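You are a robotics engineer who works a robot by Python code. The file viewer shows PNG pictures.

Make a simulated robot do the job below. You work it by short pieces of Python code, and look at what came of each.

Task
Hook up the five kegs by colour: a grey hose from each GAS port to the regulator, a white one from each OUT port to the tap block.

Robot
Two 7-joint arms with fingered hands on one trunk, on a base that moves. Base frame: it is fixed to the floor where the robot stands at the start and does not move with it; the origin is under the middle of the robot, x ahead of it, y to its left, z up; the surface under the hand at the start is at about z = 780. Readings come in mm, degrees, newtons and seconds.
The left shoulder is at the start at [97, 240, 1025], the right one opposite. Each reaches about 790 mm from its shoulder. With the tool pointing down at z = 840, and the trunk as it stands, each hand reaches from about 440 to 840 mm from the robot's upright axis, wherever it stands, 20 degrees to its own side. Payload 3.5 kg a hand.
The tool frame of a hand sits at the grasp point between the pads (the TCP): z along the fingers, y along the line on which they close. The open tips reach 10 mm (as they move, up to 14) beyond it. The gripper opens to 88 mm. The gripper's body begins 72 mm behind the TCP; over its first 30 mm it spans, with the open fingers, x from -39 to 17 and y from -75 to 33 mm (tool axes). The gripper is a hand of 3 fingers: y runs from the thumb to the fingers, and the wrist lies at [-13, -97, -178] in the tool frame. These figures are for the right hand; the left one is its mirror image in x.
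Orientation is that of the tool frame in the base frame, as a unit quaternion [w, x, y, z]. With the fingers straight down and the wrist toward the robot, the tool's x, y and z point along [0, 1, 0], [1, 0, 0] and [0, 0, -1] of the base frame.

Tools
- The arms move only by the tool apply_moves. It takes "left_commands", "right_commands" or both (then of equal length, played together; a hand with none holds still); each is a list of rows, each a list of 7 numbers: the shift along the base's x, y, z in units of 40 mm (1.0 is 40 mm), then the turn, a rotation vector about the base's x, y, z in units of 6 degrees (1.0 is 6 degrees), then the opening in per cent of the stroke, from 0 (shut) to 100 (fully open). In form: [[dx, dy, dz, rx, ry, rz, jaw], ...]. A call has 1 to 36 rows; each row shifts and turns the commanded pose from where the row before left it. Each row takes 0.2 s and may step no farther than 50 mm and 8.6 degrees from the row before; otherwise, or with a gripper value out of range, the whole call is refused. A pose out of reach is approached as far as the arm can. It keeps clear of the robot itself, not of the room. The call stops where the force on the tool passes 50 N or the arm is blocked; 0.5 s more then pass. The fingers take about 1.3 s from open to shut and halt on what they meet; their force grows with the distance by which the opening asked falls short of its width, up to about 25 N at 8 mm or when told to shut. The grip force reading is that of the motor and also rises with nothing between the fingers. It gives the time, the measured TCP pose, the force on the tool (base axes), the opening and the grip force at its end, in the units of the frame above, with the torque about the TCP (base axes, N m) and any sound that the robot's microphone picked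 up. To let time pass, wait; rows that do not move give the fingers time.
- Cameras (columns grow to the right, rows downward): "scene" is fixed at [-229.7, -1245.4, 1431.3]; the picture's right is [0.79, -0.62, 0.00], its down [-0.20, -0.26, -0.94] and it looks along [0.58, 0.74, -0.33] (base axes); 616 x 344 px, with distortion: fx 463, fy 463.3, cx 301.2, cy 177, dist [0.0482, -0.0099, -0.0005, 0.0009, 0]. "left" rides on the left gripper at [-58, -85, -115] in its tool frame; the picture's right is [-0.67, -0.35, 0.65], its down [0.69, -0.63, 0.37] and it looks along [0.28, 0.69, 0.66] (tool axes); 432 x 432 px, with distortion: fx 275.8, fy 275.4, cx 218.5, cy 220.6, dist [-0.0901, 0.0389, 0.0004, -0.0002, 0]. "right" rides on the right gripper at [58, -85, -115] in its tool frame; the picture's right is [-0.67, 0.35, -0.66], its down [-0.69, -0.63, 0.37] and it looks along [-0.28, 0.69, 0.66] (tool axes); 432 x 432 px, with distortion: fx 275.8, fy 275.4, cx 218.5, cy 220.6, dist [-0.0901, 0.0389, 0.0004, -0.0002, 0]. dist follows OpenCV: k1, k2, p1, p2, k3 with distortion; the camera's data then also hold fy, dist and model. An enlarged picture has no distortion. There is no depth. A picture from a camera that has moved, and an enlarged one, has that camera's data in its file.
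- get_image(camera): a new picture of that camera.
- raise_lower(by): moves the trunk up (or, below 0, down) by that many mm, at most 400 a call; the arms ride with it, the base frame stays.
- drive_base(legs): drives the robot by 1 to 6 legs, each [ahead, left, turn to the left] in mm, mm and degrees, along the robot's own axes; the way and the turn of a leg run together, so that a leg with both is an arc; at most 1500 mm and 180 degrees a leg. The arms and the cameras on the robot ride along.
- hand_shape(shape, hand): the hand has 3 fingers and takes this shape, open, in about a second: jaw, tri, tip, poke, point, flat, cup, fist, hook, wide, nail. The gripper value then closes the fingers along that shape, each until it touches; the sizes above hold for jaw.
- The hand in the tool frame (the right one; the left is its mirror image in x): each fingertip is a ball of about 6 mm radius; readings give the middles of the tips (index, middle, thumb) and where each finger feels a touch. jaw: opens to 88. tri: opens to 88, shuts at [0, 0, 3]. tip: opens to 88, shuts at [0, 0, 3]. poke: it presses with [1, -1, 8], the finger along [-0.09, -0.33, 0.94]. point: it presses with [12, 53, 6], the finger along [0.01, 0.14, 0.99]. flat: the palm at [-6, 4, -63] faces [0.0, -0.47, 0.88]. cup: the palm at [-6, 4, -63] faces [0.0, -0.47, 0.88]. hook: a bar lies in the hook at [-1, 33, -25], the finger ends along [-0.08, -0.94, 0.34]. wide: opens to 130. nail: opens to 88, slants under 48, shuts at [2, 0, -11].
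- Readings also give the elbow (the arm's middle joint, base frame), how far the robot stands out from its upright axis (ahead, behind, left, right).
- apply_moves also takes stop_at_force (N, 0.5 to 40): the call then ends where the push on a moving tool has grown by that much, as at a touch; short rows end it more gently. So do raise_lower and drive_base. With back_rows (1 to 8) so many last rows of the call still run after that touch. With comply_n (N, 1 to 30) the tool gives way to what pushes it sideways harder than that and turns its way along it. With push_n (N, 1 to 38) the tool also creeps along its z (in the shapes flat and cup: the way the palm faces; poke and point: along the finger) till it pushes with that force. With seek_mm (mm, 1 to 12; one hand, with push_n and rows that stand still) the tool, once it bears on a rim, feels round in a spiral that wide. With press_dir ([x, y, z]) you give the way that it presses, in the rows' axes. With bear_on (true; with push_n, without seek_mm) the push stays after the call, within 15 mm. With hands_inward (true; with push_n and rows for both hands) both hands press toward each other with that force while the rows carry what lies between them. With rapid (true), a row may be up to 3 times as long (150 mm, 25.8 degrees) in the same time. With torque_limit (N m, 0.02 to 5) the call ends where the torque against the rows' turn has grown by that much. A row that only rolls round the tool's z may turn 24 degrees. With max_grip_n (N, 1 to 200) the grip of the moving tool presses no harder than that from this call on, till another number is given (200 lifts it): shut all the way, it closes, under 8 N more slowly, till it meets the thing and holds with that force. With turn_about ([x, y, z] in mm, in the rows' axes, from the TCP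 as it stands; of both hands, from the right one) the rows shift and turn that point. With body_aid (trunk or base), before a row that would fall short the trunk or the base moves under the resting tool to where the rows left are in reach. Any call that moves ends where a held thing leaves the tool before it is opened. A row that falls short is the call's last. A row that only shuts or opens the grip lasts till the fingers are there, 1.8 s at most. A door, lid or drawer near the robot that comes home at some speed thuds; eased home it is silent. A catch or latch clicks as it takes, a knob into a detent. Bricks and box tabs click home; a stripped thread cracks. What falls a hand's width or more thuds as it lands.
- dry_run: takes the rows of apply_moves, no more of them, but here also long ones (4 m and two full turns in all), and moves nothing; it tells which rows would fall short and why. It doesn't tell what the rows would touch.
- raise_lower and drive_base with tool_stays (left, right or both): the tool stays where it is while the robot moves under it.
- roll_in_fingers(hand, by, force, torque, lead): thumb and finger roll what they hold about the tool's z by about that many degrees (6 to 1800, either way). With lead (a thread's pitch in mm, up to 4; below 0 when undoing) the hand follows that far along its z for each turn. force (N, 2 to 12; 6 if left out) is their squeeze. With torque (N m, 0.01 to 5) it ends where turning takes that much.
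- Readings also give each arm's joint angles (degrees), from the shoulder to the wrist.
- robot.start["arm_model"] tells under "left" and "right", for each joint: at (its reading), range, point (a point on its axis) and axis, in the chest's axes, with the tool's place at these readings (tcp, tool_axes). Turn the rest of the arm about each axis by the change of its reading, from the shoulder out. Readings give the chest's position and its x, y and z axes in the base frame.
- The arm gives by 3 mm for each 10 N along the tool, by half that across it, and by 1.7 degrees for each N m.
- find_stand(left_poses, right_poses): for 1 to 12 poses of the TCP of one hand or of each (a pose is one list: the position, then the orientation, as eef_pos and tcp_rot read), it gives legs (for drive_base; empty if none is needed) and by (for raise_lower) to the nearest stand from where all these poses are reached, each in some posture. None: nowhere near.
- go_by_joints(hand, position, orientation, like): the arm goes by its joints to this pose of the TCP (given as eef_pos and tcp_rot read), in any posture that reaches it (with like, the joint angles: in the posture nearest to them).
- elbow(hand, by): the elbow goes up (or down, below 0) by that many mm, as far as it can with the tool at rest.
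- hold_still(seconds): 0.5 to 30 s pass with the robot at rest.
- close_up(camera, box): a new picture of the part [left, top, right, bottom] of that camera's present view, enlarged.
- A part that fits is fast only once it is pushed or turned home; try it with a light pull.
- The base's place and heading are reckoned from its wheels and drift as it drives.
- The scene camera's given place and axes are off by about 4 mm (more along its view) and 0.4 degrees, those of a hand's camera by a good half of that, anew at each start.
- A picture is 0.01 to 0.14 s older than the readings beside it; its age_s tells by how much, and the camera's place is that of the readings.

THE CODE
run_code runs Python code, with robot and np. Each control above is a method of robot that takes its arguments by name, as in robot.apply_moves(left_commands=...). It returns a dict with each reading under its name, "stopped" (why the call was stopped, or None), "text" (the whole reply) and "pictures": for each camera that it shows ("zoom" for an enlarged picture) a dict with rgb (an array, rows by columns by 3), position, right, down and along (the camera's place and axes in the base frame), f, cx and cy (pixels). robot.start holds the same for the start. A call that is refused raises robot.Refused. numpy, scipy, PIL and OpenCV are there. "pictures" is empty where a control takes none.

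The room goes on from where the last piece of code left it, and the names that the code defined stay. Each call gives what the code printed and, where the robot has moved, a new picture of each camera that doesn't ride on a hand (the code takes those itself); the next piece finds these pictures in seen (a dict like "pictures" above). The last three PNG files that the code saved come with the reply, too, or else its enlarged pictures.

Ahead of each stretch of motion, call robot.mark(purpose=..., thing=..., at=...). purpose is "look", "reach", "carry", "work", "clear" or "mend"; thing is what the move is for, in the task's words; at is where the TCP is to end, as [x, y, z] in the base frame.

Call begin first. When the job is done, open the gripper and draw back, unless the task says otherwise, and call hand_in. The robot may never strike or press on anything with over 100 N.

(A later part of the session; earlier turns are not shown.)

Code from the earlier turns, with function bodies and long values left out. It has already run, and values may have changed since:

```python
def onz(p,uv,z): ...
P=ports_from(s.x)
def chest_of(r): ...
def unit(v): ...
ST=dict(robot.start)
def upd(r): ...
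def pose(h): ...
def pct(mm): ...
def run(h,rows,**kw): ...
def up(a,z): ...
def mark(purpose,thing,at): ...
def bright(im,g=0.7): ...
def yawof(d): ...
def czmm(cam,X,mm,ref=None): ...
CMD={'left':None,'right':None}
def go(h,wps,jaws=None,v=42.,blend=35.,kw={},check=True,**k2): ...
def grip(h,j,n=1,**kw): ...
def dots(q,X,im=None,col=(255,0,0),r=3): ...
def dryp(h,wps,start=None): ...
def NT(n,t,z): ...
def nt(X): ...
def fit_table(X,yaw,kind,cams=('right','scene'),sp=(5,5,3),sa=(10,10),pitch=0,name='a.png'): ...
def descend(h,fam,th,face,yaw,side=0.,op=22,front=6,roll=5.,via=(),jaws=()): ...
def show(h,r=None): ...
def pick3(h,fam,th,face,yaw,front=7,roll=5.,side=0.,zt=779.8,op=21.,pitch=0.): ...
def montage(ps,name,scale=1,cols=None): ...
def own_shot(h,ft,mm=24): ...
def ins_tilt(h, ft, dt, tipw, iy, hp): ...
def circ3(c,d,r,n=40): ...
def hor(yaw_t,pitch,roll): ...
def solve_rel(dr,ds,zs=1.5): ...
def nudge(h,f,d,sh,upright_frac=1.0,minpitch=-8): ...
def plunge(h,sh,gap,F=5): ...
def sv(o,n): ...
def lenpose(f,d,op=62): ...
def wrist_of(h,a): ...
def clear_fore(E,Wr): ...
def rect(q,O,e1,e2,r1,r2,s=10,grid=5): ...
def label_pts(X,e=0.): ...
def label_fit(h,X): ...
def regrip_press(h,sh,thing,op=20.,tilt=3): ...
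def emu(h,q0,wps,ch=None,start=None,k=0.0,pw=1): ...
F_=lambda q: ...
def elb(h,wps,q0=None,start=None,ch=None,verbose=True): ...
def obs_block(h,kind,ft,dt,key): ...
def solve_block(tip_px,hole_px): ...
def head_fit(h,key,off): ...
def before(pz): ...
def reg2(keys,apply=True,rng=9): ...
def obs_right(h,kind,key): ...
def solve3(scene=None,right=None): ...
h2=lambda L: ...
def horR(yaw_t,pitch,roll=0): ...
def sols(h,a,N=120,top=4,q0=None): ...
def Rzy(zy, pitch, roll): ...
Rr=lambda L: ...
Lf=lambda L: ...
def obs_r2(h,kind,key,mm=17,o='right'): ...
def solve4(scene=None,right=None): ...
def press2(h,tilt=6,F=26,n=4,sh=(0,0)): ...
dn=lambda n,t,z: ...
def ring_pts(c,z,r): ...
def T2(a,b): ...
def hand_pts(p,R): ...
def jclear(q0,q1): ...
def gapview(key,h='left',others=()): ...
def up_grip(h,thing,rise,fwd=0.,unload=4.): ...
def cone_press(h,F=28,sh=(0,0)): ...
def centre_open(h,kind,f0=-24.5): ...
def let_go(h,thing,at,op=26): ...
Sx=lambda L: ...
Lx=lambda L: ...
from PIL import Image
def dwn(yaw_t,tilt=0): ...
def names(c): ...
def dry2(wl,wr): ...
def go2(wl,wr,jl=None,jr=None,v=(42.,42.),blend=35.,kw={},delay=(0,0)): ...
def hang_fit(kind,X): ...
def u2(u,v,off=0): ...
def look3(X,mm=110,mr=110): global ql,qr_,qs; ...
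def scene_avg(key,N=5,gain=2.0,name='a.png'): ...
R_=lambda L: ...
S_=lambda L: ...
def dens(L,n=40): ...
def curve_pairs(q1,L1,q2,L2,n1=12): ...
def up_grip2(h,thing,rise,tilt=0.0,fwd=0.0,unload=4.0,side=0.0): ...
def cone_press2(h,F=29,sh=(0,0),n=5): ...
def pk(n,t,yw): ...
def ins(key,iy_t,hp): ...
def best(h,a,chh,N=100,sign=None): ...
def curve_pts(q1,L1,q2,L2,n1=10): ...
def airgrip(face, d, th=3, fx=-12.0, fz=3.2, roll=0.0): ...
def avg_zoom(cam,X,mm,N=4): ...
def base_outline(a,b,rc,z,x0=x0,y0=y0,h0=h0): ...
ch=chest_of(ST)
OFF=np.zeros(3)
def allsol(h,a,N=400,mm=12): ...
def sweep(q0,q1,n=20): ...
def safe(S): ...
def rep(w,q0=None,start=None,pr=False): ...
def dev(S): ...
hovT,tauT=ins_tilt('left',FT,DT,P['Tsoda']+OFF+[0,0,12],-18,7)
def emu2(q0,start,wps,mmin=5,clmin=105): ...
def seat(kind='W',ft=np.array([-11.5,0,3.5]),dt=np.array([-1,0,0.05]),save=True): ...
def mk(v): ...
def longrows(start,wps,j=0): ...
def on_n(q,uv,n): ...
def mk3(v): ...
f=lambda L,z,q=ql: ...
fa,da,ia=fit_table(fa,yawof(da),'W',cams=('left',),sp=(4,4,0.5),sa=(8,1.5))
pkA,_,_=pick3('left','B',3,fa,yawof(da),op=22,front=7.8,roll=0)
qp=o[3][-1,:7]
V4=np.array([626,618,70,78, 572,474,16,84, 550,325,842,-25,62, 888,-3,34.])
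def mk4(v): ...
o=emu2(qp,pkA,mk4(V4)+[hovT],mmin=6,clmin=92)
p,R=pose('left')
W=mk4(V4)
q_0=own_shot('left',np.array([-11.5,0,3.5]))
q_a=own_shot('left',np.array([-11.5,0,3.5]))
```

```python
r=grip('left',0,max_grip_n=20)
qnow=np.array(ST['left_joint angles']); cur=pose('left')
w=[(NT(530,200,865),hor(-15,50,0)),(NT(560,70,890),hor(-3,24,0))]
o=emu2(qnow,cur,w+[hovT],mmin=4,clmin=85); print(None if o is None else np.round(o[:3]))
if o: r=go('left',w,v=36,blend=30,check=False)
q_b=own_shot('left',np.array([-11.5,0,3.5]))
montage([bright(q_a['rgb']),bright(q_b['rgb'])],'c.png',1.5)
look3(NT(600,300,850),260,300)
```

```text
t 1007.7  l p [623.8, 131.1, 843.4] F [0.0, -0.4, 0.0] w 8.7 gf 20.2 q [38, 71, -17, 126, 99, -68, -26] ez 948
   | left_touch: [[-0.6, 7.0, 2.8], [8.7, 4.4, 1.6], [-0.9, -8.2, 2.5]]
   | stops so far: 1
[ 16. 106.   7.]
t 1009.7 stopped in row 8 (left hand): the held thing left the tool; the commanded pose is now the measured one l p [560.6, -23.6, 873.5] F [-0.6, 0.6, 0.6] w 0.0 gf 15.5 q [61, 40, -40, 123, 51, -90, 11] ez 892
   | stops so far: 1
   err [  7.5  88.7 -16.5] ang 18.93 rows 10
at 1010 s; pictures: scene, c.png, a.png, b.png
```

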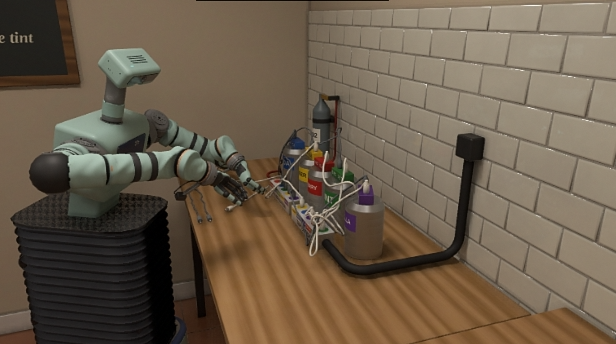

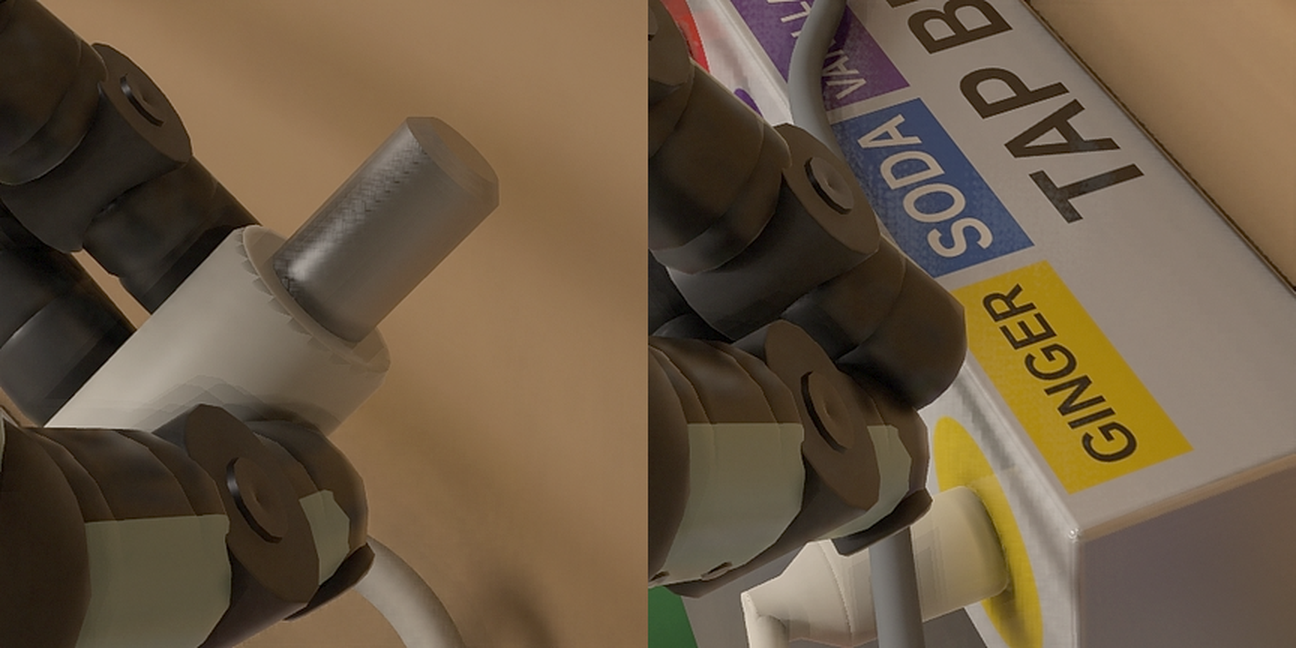

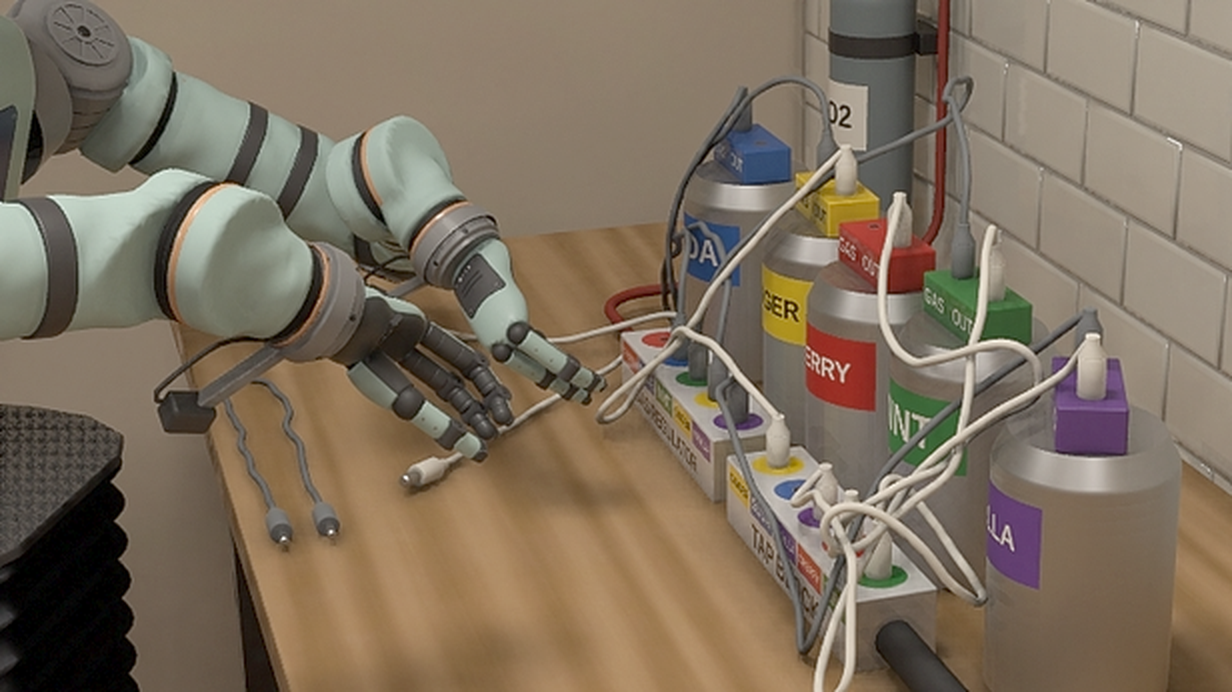

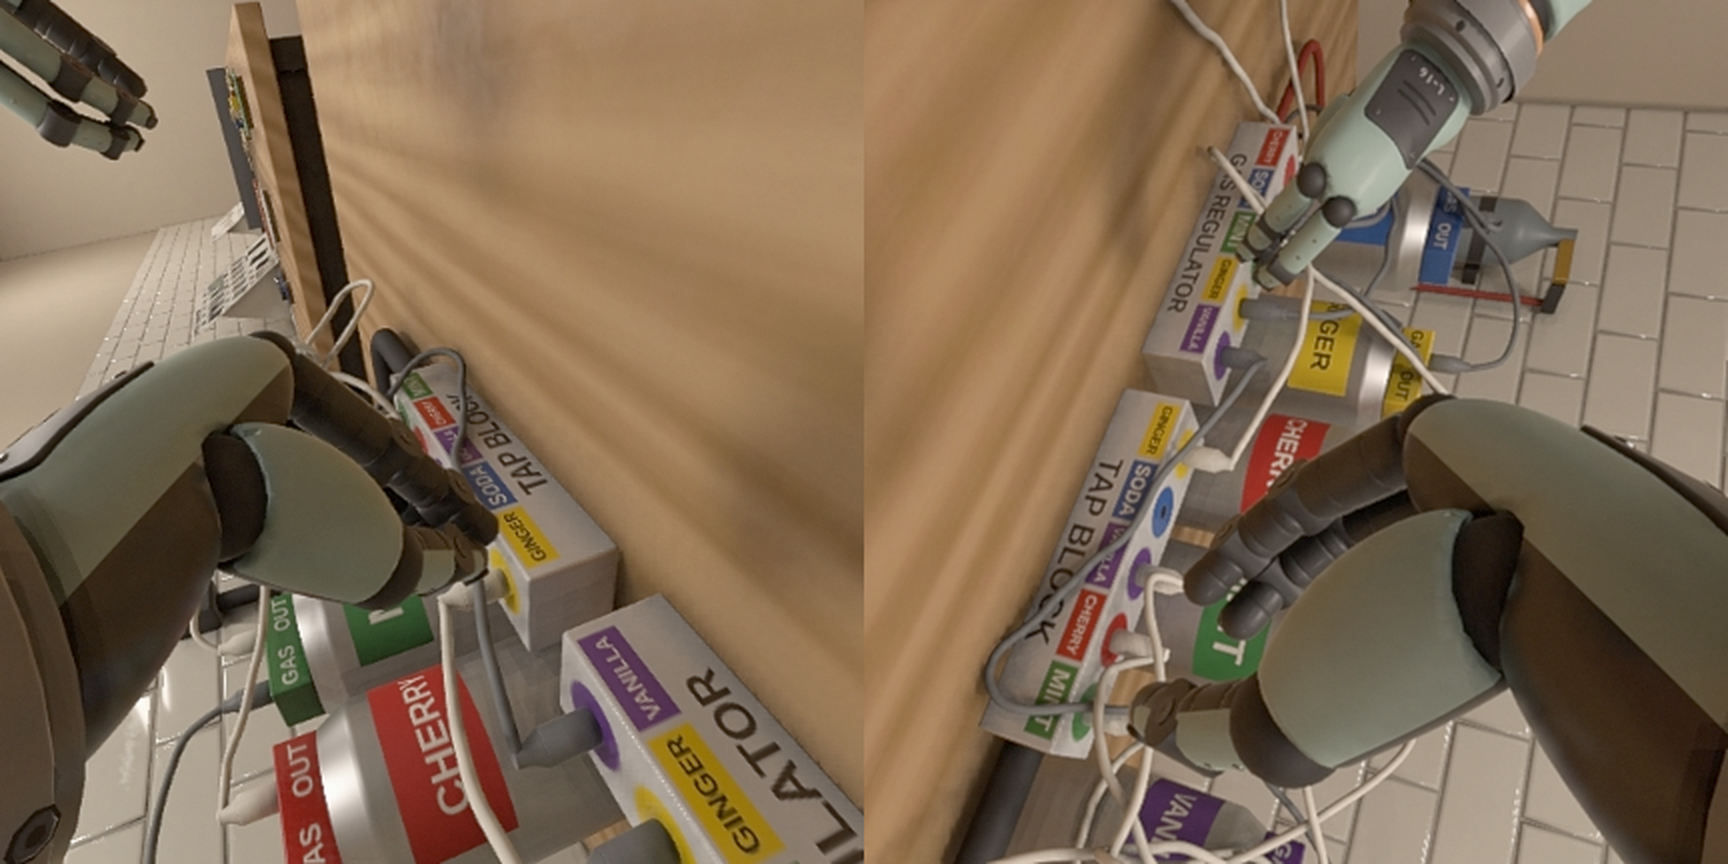

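```python
qs=avg_zoom('scene',NT(560,450,800),150); qr_=avg_zoom('right',NT(560,450,800),230)
Image.fromarray(bright(qs['rgb'])).resize((1540,865),Image.LANCZOS).save('a.png')
Image.fromarray(bright(qr_['rgb'])).resize((1080,1080),Image.LANCZOS).save('b.png')
```

```text
at 1010 s; pictures: a.png, b.png
```

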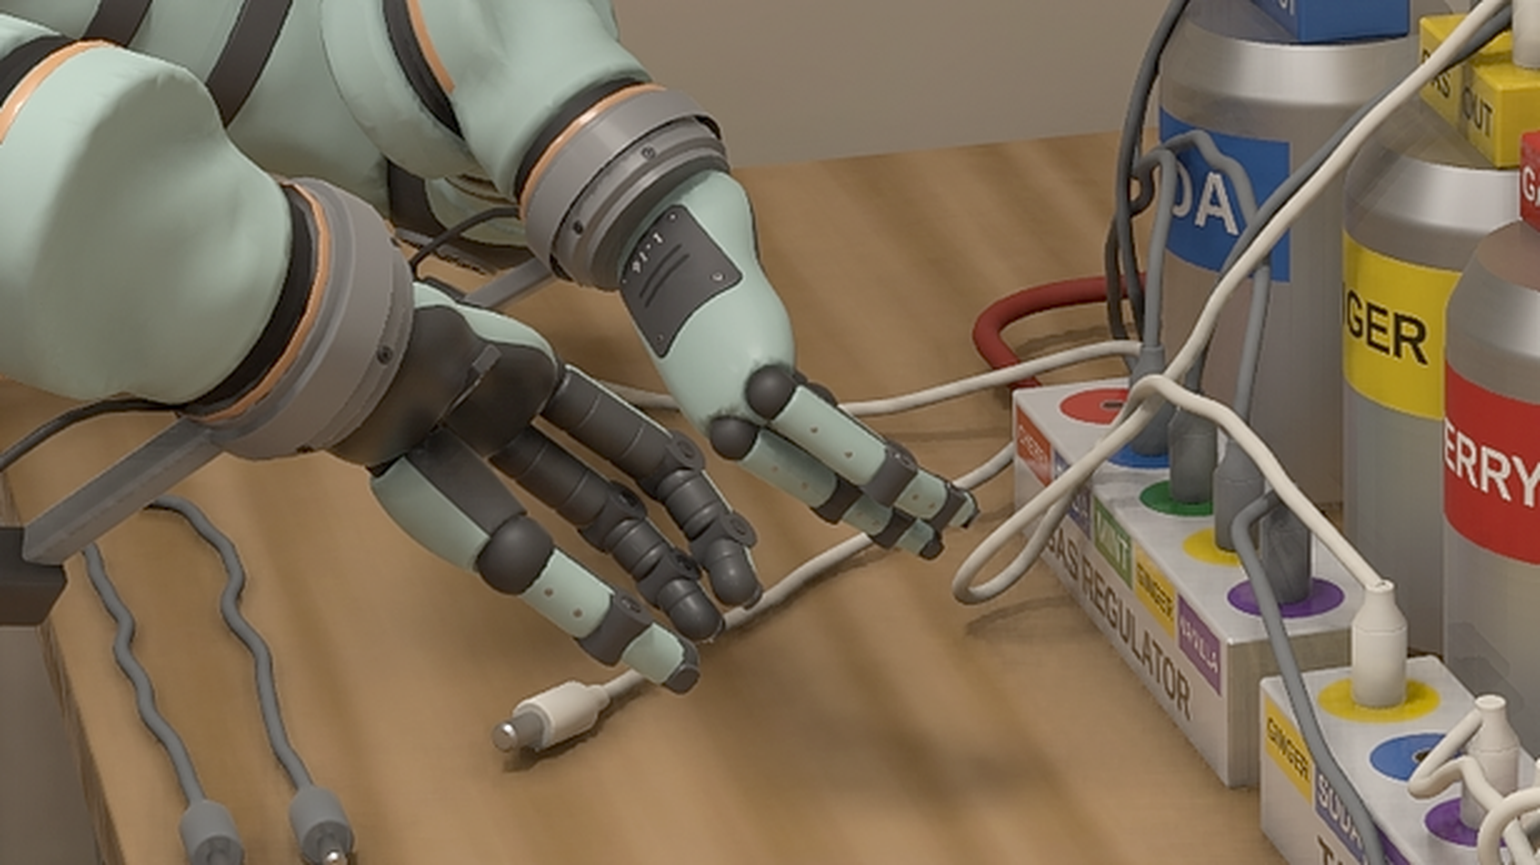

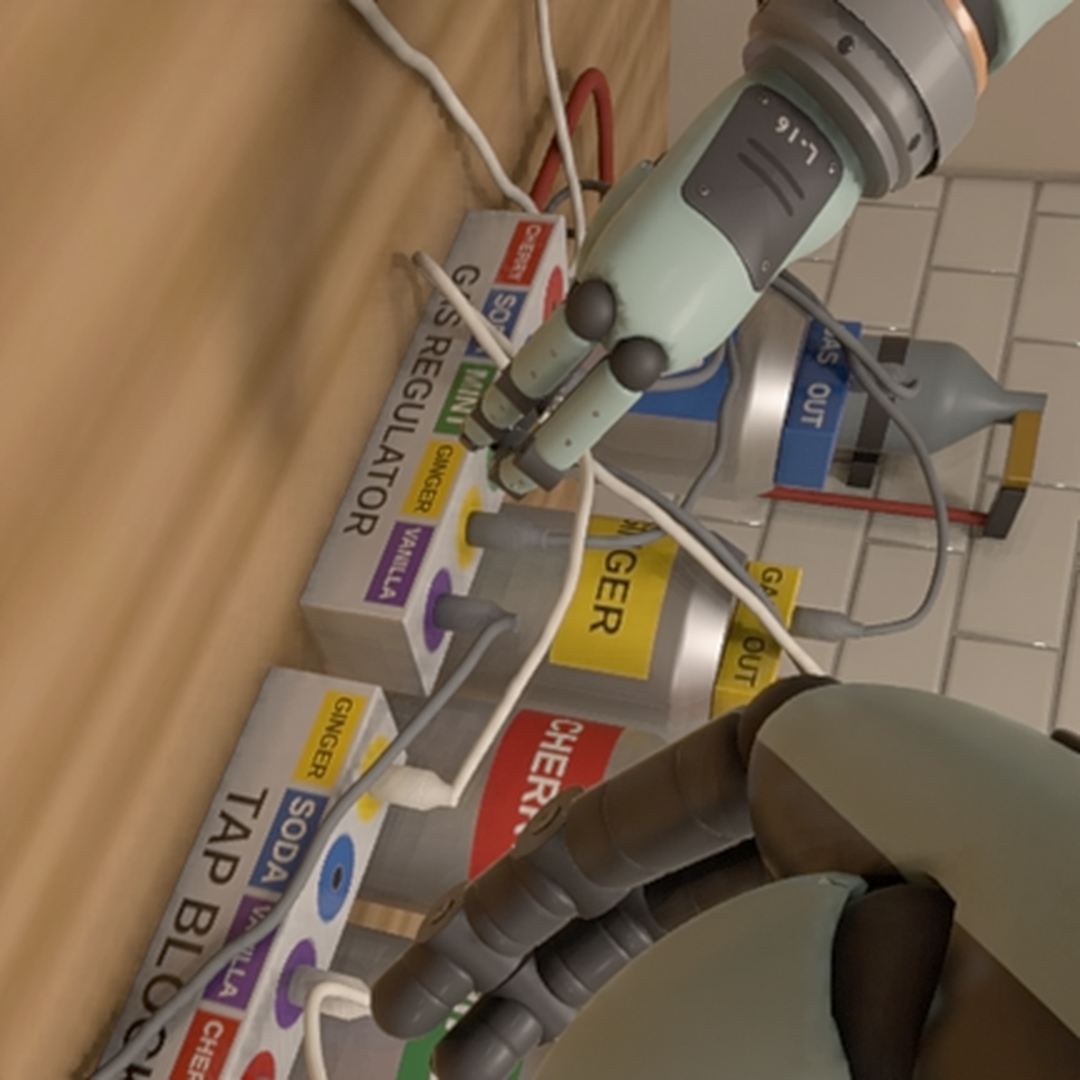

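```python
Xa=onz(qs,(535/2.5,727/2.5),787.8); Xn=onz(qs,(605/2.5,694/2.5),787.8); print(nt(Xa),nt(Xn),yawof(Xa-Xn)+18.6)
fa,da,ia=fit_table(Xa,yawof(Xa-Xn),'W',cams=('scene',),sp=(4,4,0.5),sa=(8,1.5))
pkA,_,_=pick3('left','B',5,fa,yawof(da),op=22,front=7.8,roll=0)
print(nt(pkA[0]),best('left',pkA,ch),best('left',up(pkA,45),ch))
qnow=np.array(ST['left_joint angles']); cur=pose('left')
o=emu2(qnow,cur,[up(pkA,45),pkA],mmin=0,clmin=60); print(None if o is None else (np.round(o[:3]),o[3][-1].round()))
```

```text
[432.13 238.53 787.8 ] [457.84 257.35 787.8 ] -143.7998549710911
plug [484.1   88.11 788.71] nt [430.71 237.92 788.71] yaw -156.8 pitch 4.3 sc 0.52
[440.9  246.1  791.37]  [134, 48, -138, 136, 33, -50, 149] m8 c188 | [99, 65, -98, 137, -164, 71, -104] m0 c188 |  [52, 44, -33, 138, 81, -120, 96] m6 c94 | [137, 57, -132, 139, -158, 49, -74] m5 c233 |
None
at 1010 s; pictures: a.png
```

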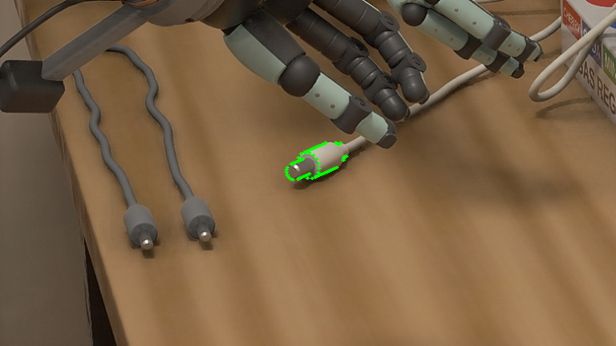

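```python
print(nt(ch[0]),ch[1].round(2))
for dz in (0,70,130):
    c2=(ch[0]+[0,0,dz],ch[1])
    print('dz',dz)
    for nm,a in (('a',pkA),('ahov',up(pkA,45)),('Tsoda',ins('Tsoda',0,7)),('G4',pk(360,182,-87)),('Rch',ins('Rcherry',-5,7)),('Rch-20',ins('Rcherry',-20,7)),('Gch',ins('Gcherry',0,0)),('Oso',ins('Osoda',-10,0))):
        print('  ',nm,best('left',a,c2,N=120))
```

```text
[  59.85  345.12 1047.2 ] [[ 0.66  0.73  0.19]
 [-0.7   0.68 -0.2 ]
 [-0.27  0.    0.96]]
dz 0
   a  [134, 48, -138, 136, 33, -50, 149] m8 c188 | [99, 65, -98, 137, -164, 71, -104] m0 c188 |
   ahov  [52, 44, -33, 138, 81, -120, 96] m6 c94 | [137, 57, -132, 139, -158, 49, -74] m5 c233 |
   Tsoda  [95, 27, -93, 77, 12, -74, 47] m50 c113 | [69, 18, -50, 77, 137, 62, 155] m17 c97 |
   G4  [105, 24, -92, 124, 113, -139, -152] m20 c189 | [135, 16, -116, 124, -131, 90, -39] m20 c189 |
   Rch  [19, 59, -18, 125, -2, -38, -8] m19 c93 | [99, 82, -123, 127, 118, 73, -149] m17 c113 |
   Rch-20  [14, 59, -9, 119, 41, -15, -62] m25 c95 | [29, 82, -37, 120, 121, 22, -145] m24 c113 |
   Gch  [67, 32, -28, 92, 12, -57, -24] m52 c123 | [64, 23, -17, 91, 161, 57, 112] m3 c94 |
   Oso  [29, 70, -2, 113, 48, -27, -49] m31 c164 | [116, 99, -118, 115, 123, 31, -125] m29 c244 |
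dz 70
   a  [35, 40, -39, 130, 52, -98, 76] m14 c106 | - |
   ahov  [38, 36, -33, 134, 62, -111, 80] m10 c104 | - |
   Tsoda  [86, 21, -91, 67, 0, -69, 49] m44 c113 | [54, 0, -26, 66, 120, 39, 151] m21 c102 |
   G4  [90, 22, -94, 118, 101, -143, -153] m19 c189 | [123, 11, -119, 118, -142, 94, -37] m22 c189 |
   Rch  [12, 42, -13, 116, -6, -25, -28] m28 c96 | [88, 73, -121, 118, 110, 80, -147] m25 c113 |
   Rch-20  [11, 43, -6, 111, 79, -16, -114] m33 c102 | [11, 43, -6, 111, -110, 16, 57] m33 c102 |
   Gch  [63, 33, -34, 89, 0, -50, -14] m55 c174 | [71, 42, -51, 89, 152, 54, 157] m12 c225 |
   Oso  [24, 58, -1, 110, 49, -24, -64] m34 c172 | [50, 91, -51, 112, 125, 27, -139] m32 c244 |
dz 130
   a  [16, 13, -22, 121, 37, -93, 42] m23 c98 | [16, 13, -22, 121, 161, 93, 166] m3 c98 |
   ahov  [20, 14, -21, 127, 45, -106, 50] m17 c96 | [20, 14, -21, 127, 158, 106, 163] m6 c96 |
   Tsoda  [79, 14, -88, 54, -13, -63, 52] m37 c113 | [87, 13, -106, 54, 144, 67, -153] m19 c113 |
   G4  [26, 2, -52, 110, 21, -140, 133] m24 c101 | [30, 5, -55, 110, 94, 145, -154] m18 c99 |
   Rch  [9, 17, 1, 106, 50, -18, -109] m38 c101 | [79, 66, -119, 108, 104, 83, -144] m28 c113 |
   Rch-20  [18, 57, -30, 101, -111, -12, 82] m43 c113 | [10, 28, 0, 101, -92, 26, 21] m43 c113 |
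   Gch  [65, 38, -50, 84, -12, -49, 9] m60 c244 | [59, 31, -38, 83, 144, 44, 152] m20 c215 |
   Oso  [21, 46, 2, 106, 60, -22, -89] m38 c182 | [46, 85, -54, 107, 111, 31, -133] m37 c244 |
at 1010 s; pictures: none, as the robot has not moved
```

```python
mark('mend','white hose for the soda keg',pkA[0])
r=robot.raise_lower(by=90); upd(r); CMD['left']=CMD['right']=None; ch=chest_of(ST)
print(r['stopped'],nt(ch[0]),ch[1].round(2)); show('left'); print(nt(pose('left')[0]),nt(pose('right')[0]))
qnow=np.array(ST['left_joint angles']); cur=pose('left')
o=emu2(qnow,cur,[up(pkA,45),pkA],mmin=0,clmin=40); print(None if o is None else (np.round(o[:3]),o[3][-1].round()))
for nm,a in (('a',pkA),('Tsoda',ins('Tsoda',0,7))): print('  ',nm,best('left',a,ch,N=120))
```

```text
None [  25.8   364.78 1144.5 ] [[ 0.68  0.73  0.1 ]
 [-0.72  0.68 -0.11]
 [-0.15  0.    0.99]]
t 1011.5  l p [561.2, -25.3, 962.5] F [0.1, -0.5, -0.4] w 0.0 gf 20.1 q [58, 39, -45, 113, 49, -79, 6] ez 1009
[539.96 155.02 962.5 ] [ 416.58  -81.27 1033.5 ]
(array([ 21., 111.,   5.]), array([ 26.,  30., -35., 118.,  48., -91.,  61., 340., 608., 891., 397., 337., 968.]))
   a  [23, 24, -30, 117, 46, -94, 56] m27 c95 | - |
   Tsoda  [76, 9, -89, 42, -13, -53, 51] m32 c113 | [80, 8, -99, 42, 145, 55, -153] m19 c113 |
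at 1012 s; pictures: scene
```

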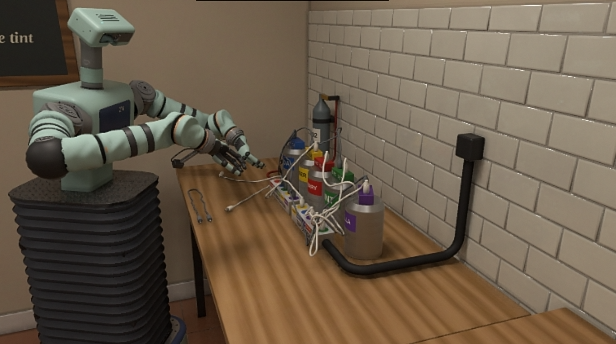

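```python
w=[up(pkA,45)]
if dryp('left',w): r=go('left',w,jaws=[pct(22)],v=40)
fa,da,ia=fit_table(fa,yawof(da),'W',cams=('left',),sp=(6,6,0.5),sa=(8,3),name='c.png')
look3(NT(540,420,820),220,300)
```

```text
v 42 10 every row is in reach
left fingertips at the last pose, as now bent (base frame): [[491.0, 94.0, 836.0], [506.0, 93.0, 833.0], [500.0, 94.0, 837.0]]
t 1014.6  l p [495.9, 93.7, 836.7] F [-0.4, 0.3, -0.6] w 21.9 gf 0.0 q [30, 30, -32, 123, 56, -103, 68] ez 898
   | stops so far: 1
   err [-0.5  1.1  0.3] ang 0.41 rows 13
plug [488.64  84.64 788.97] nt [436.12 236.07 788.97] yaw -153.2 pitch 3.6 sc 0.50
at 1015 s; pictures: scene, c.png, a.png, b.png
```

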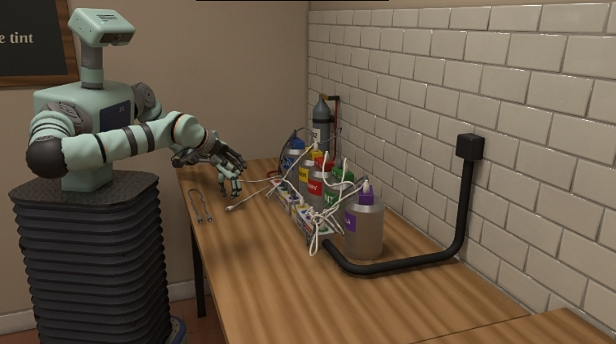

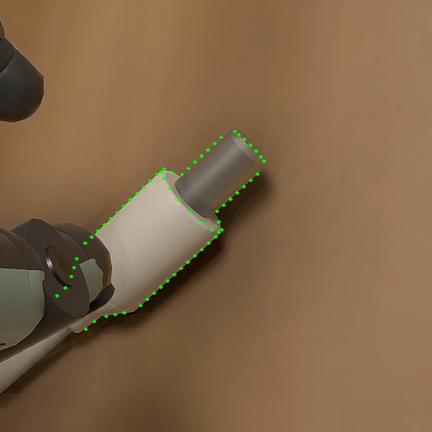

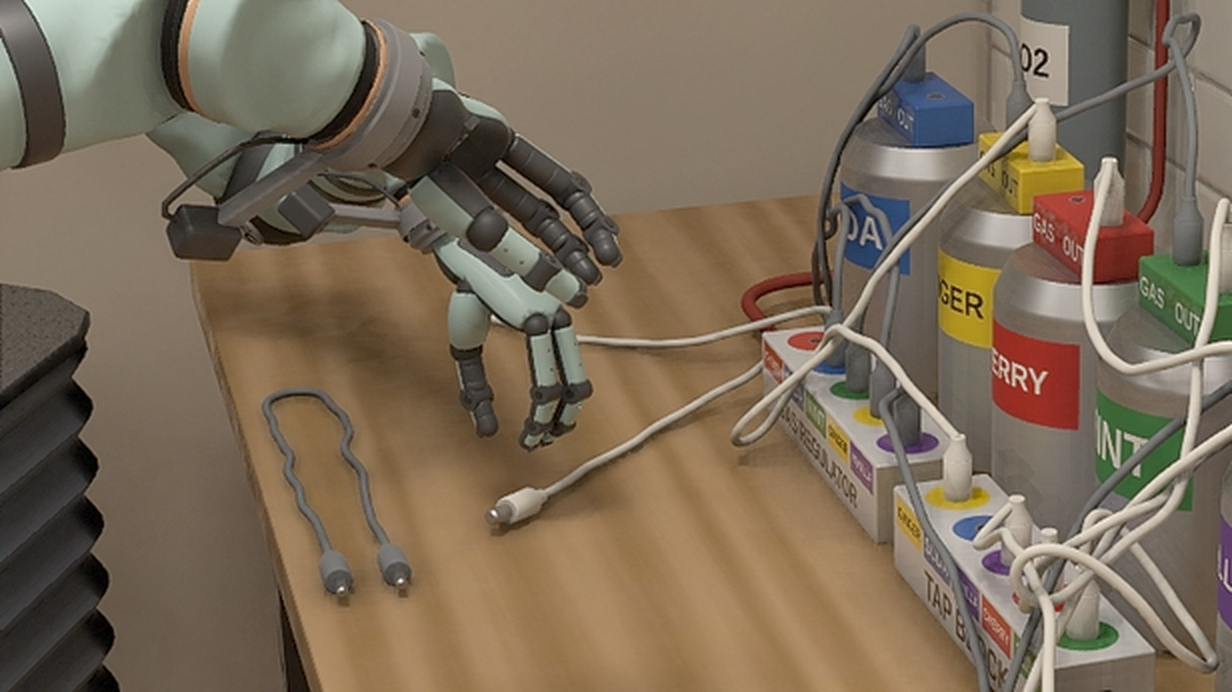

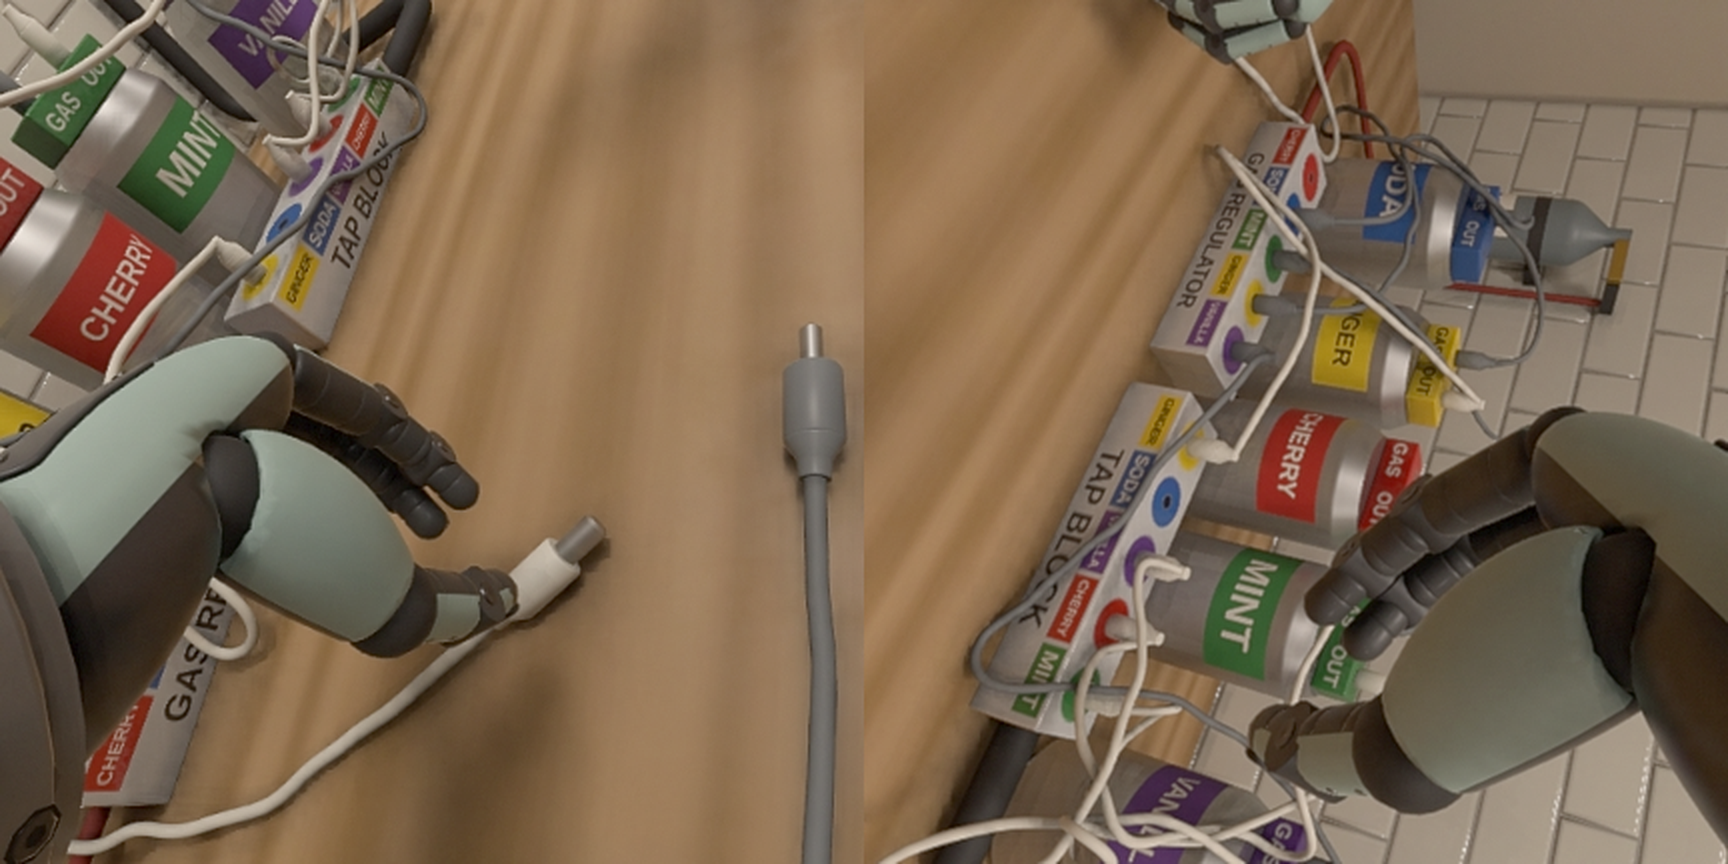

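```python
qa=czmm('right',P['Tsoda'],25); qb=czmm('left',P['Tsoda'],25)
pts=np.array([P['Tsoda']])
ims=[np.asarray(dots(q,pts,r=1)) for q in (qa,qb)]
Image.fromarray(np.hstack([bright(i) for i in ims])).resize((1728,864),Image.LANCZOS).save('b.png')
pkA,ftA,dtA=pick3('left','B',6,fa,yawof(da),op=22,front=7.8,roll=0); print(ftA,dtA)
qnow=np.array(ST['left_joint angles']); cur=pose('left')
qp=emu2(qnow,cur,[pkA],mmin=0,clmin=60)[3][-1,:7]
hovT,tauT=ins_tilt('left',np.array([-11.5,0,3.]),np.array([-1,0,0.]),P['Tsoda']+OFF+[0,0,12],-20,5)
for y1,y2 in ((0,-22),(5,-12),(10,-5)):
    WA=[(pkA[0]+[0,0,14],pkA[1]),(NT(455,130,812),hor(y1,84,0)),(NT(490,35,848),hor(y2,50,0)),(NT(595,25,885),hor(-5,14,0))]
    o=emu2(qp,pkA,WA+[hovT],mmin=0,clmin=40); print(y1,y2,None if o is None else (np.round(o[:3]),o[3][-1].round()))
```

```text
[-12.74   0.     3.98] [-0.99  0.    0.1 ]
0 -22 (array([ 25., 109.,  15.]), array([ 62.,   5., -50.,  46., -43., -40.,  26., 376., 393., 969., 477., 134., 899.]))
5 -12 (array([ 25., 109.,  13.]), array([ 65.,   7., -60.,  46., -36., -44.,  32., 388., 393., 982., 477., 134., 899.]))
10 -5 (array([ 25., 109.,  12.]), array([ 67.,   9., -66.,  46., -31., -47.,  36., 395., 393., 992., 477., 134., 899.]))
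at 1015 s; pictures: b.png
```

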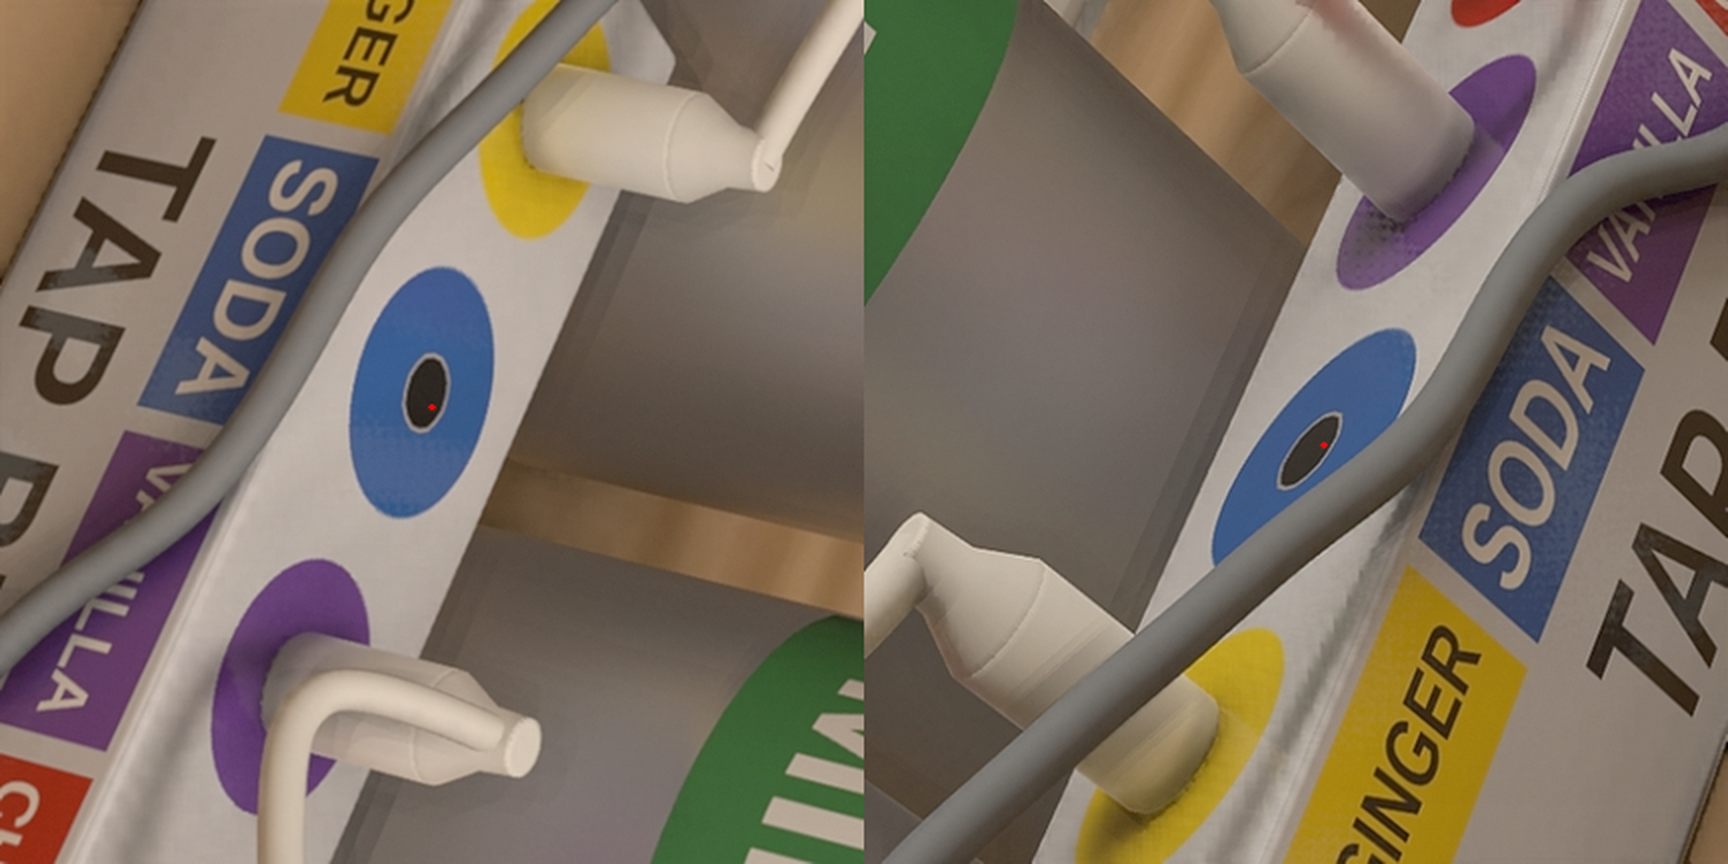

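```python
OFF=np.array([0.6,1.7,0.])
hovT,tauT=ins_tilt('left',np.array([-11.5,0,3.]),np.array([-1,0,0.]),P['Tsoda']+OFF+[0,0,11],-20,5)
def soft_grab(kind,th,f,d,front=7.8,op=22,roll=0,side=0.0,ease=1.6,**k):
    ft,dt,dz=descend('left','B',th,f,yawof(d),op=op,front=front,roll=roll,side=side,**k)
    if dz>1.8: print('not down'); return None
    r=run('left',[[0,0,ease/40,0,0,0,pct(op)],[0,0,0.012,0,0,0,pct(op)]]); CMD['left']=None
    r=run('left',[[0,0,0,0,0,0,0]],max_grip_n=6)
    r=grip('left',0)
    f1,d1,s_=seat(kind,ft=np.array([-11.5,0,3.5]),dt=np.array([-1,0,np.radians(th)]))
    return f1,d1
res=soft_grab('W',6,fa,da)
```

```text
t 1015.7  l p [502.3, 91.8, 793.0] F [-0.5, -0.6, 0.6] w 21.9 gf 0.0 q [26, 29, -34, 118, 46, -94, 66] ez 886
   | stops so far: 1
   err [ 1.7  1.9 -0.1] ang 0.64 rows 4
t 1016.3  l p [500.5, 91.0, 790.2] F [1.7, -0.7, 4.1] w 22.5 gf 0.0 q [26, 28, -35, 118, 45, -93, 65] ez 888
   | left_touch: [-, [13.1, 15.3, 9.0], -]
   | stops so far: 1
   above nominal -1.4 xy [-0.14  1.09]
t 1017.2  l p [501.0, 88.7, 790.8] F [1.1, -0.1, 1.4] w 21.8 gf 0.1 q [26, 28, -34, 118, 46, -94, 66] ez 884
   | left_touch: [-, [13.3, 16.2, 10.0], -]
   | stops so far: 1
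t 1018.5  l p [501.1, 88.8, 790.7] F [0.3, -0.8, 1.0] w 12.1 gf 5.9 q [26, 28, -34, 118, 46, -94, 66] ez 884
   | left_touch: [[-4.9, 8.1, 3.3], [9.3, 6.8, 3.0], [0.3, -7.3, 2.1]]
   | stops so far: 1
t 1018.8  l p [501.2, 88.8, 790.8] F [0.6, -0.8, -0.5] w 11.5 gf 6.2 q [26, 28, -34, 118, 46, -94, 66] ez 884
   | left_touch: [[-5.3, 8.2, 3.8], [9.3, 6.8, 2.3], [0.1, -6.9, 2.5]]
   | stops so far: 1
inhand [-12.73   2.12   3.39] yaw 5.6 pitch 2.3 z0 2.9 y0 0.9 sc 0.222 [0.7]
   seat 1.7 pitch 2.3
at 1019 s; pictures: scene, a.png
```

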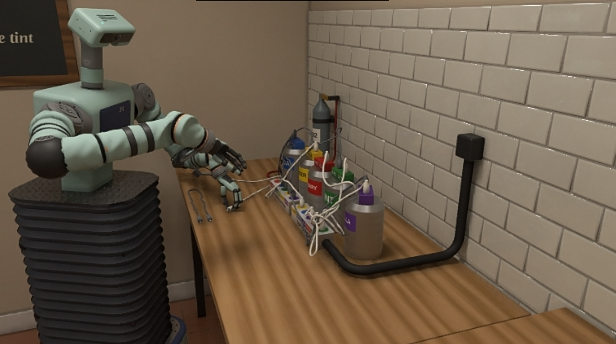

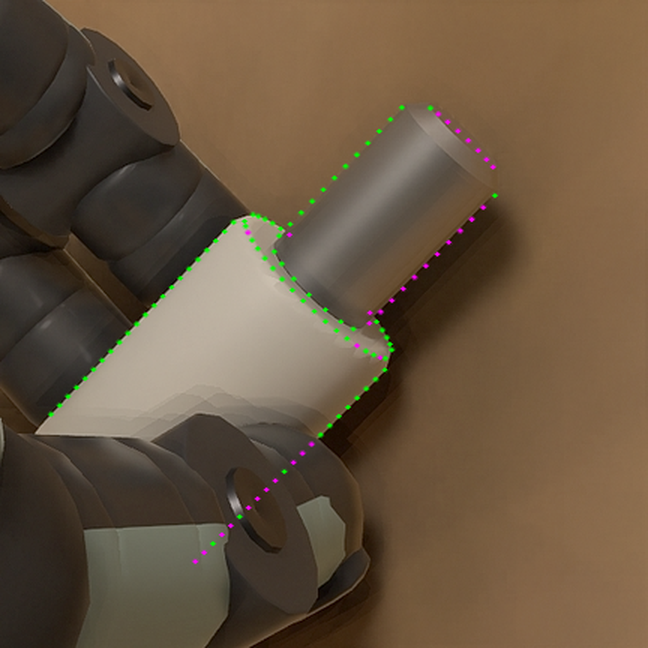

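```python
p,R=pose('left')
sh=-3.0*unit(np.r_[R[:2,0],0])+0.8*unit(np.r_[R[:2,1],0])
r=run('left',[[0,0,0,0,0,0,pct(21)],[sh[0]/40,sh[1]/40,0.005,0,0,5/6,pct(21)],[0,0,0,0,0,0,pct(21)]]); CMD['left']=None
r=run('left',[[0,0,0,0,0,0,0]],max_grip_n=6)
r=grip('left',0)
f1,d1,s_=seat('W',ft=np.array([-10,0,3.5]),dt=np.array([-1,0,0.05]))
```

```text
t 1020.7  l p [499.0, 87.8, 791.6] F [0.5, -0.5, 0.0] w 19.8 gf 0.0 q [25, 26, -34, 118, 43, -97, 70] ez 881
   | stops so far: 1
t 1021.6  l p [499.1, 87.8, 791.6] F [-0.6, -0.8, -0.1] w 11.4 gf 6.4 q [25, 26, -34, 118, 43, -97, 70] ez 882
   | left_touch: [[-4.7, 6.8, 3.6], [8.4, 7.5, 3.5], [-0.1, -7.5, 1.7]]
   | stops so far: 1
t 1022.0  l p [499.0, 87.8, 791.6] F [0.1, 0.8, 0.8] w 10.5 gf 6.1 q [25, 26, -34, 118, 43, -97, 70] ez 882
   | left_touch: [[-5.3, 7.8, 4.0], [8.9, 6.8, 2.2], [0.3, -7.5, 2.7]]
   | stops so far: 1
inhand [-9.54  1.76  4.61] yaw 1.2 pitch 2.0 z0 4.3 y0 1.6 sc 0.208 [0.69]
   seat 2.1 pitch 2.0
at 1022 s; pictures: scene, a.png
```

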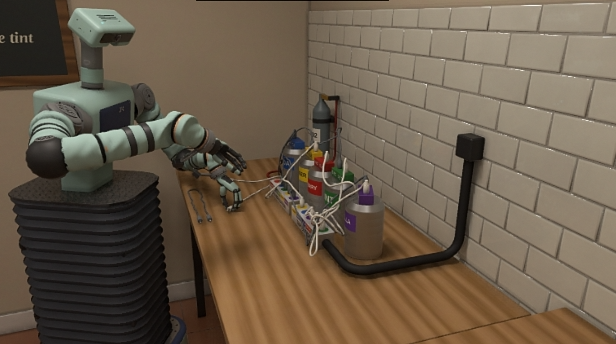

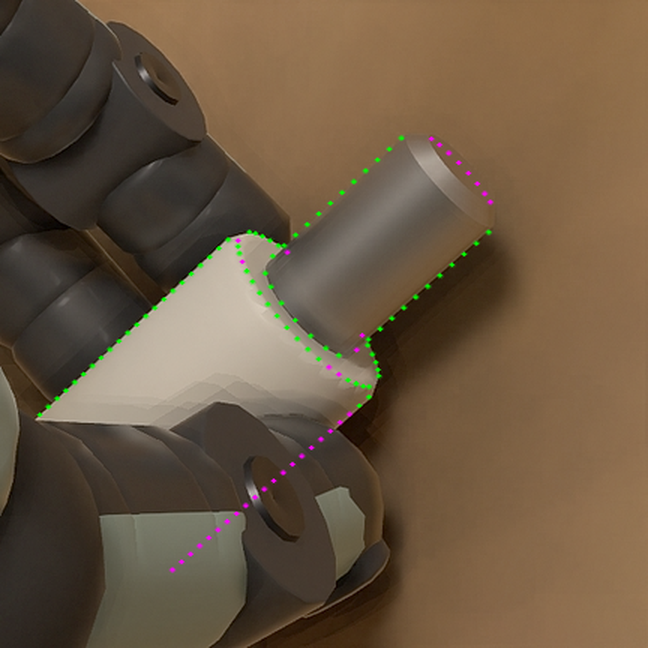

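```python
FT,DT=np.array([-9.7,0.2,3.0]),np.array([-1,0,0.0])
hovT,tauT=ins_tilt('left',FT,DT,P['Tsoda']+OFF+[0,0,11],-20,5)
p,R=pose('left')
WA=[(p+[0,0,14],R),(NT(455,130,812),hor(4,84,0)),(NT(490,35,848),hor(-18,50,0)),(NT(595,25,885),hor(-5,14,0)),hovT]
mark('carry','white hose plug to the soda port of the tap block',hovT[0])
r=grip('left',0,max_grip_n=14)
r=go('left',WA,v=44,blend=35,check=False)
if not r['stopped']:
    f2,d1=obs_block('left','W',FT,DT,'Tsoda')
    q=czmm('scene',NT(600,200,880),230); Image.fromarray(bright(q['rgb'])).resize((1232,692),Image.LANCZOS).save('b.png')
else: look3(NT(600,200,850),230,300)
```

```text
t 1022.6  l p [499.0, 87.8, 791.6] F [-0.9, 1.2, -0.1] w 10.6 gf 13.4 q [25, 26, -34, 118, 43, -97, 70] ez 882
   | left_touch: [[-3.6, 6.5, 2.9], [8.9, 6.7, 2.8], [-0.1, -8.4, 1.8]]
   | stops so far: 1
t 1026.9  l p [625.9, -177.1, 865.6] F [0.1, -0.9, -1.4] w 8.4 gf 14.6 q [63, 6, -55, 46, -40, -43, 29] ez 973
   | left_touch: [[-4.8, 8.3, 2.8], [6.0, 5.2, 8.8], [-0.2, -5.8, 2.6]]
   | stops so far: 1
   err [-1.9 -2.2 -1.7] ang 0.20 rows 19
inhand [-7.18  1.31  3.24] yaw -8.7 pitch -6.1 z0 4.0 y0 2.4 sc 0.058 [0.17]
dir [-0.125, 0.208, -0.97]
label: lateral 0.8 dz -1.2 sc 19.3 dir [0.81, 0.58, 0.0]
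tip-port model [-3.9  1.4 11.6] pitch 4.9
scene: tip px [309. 318.] hole px [364. 478.]
at 1030 s; pictures: scene, a.png, b.png
```

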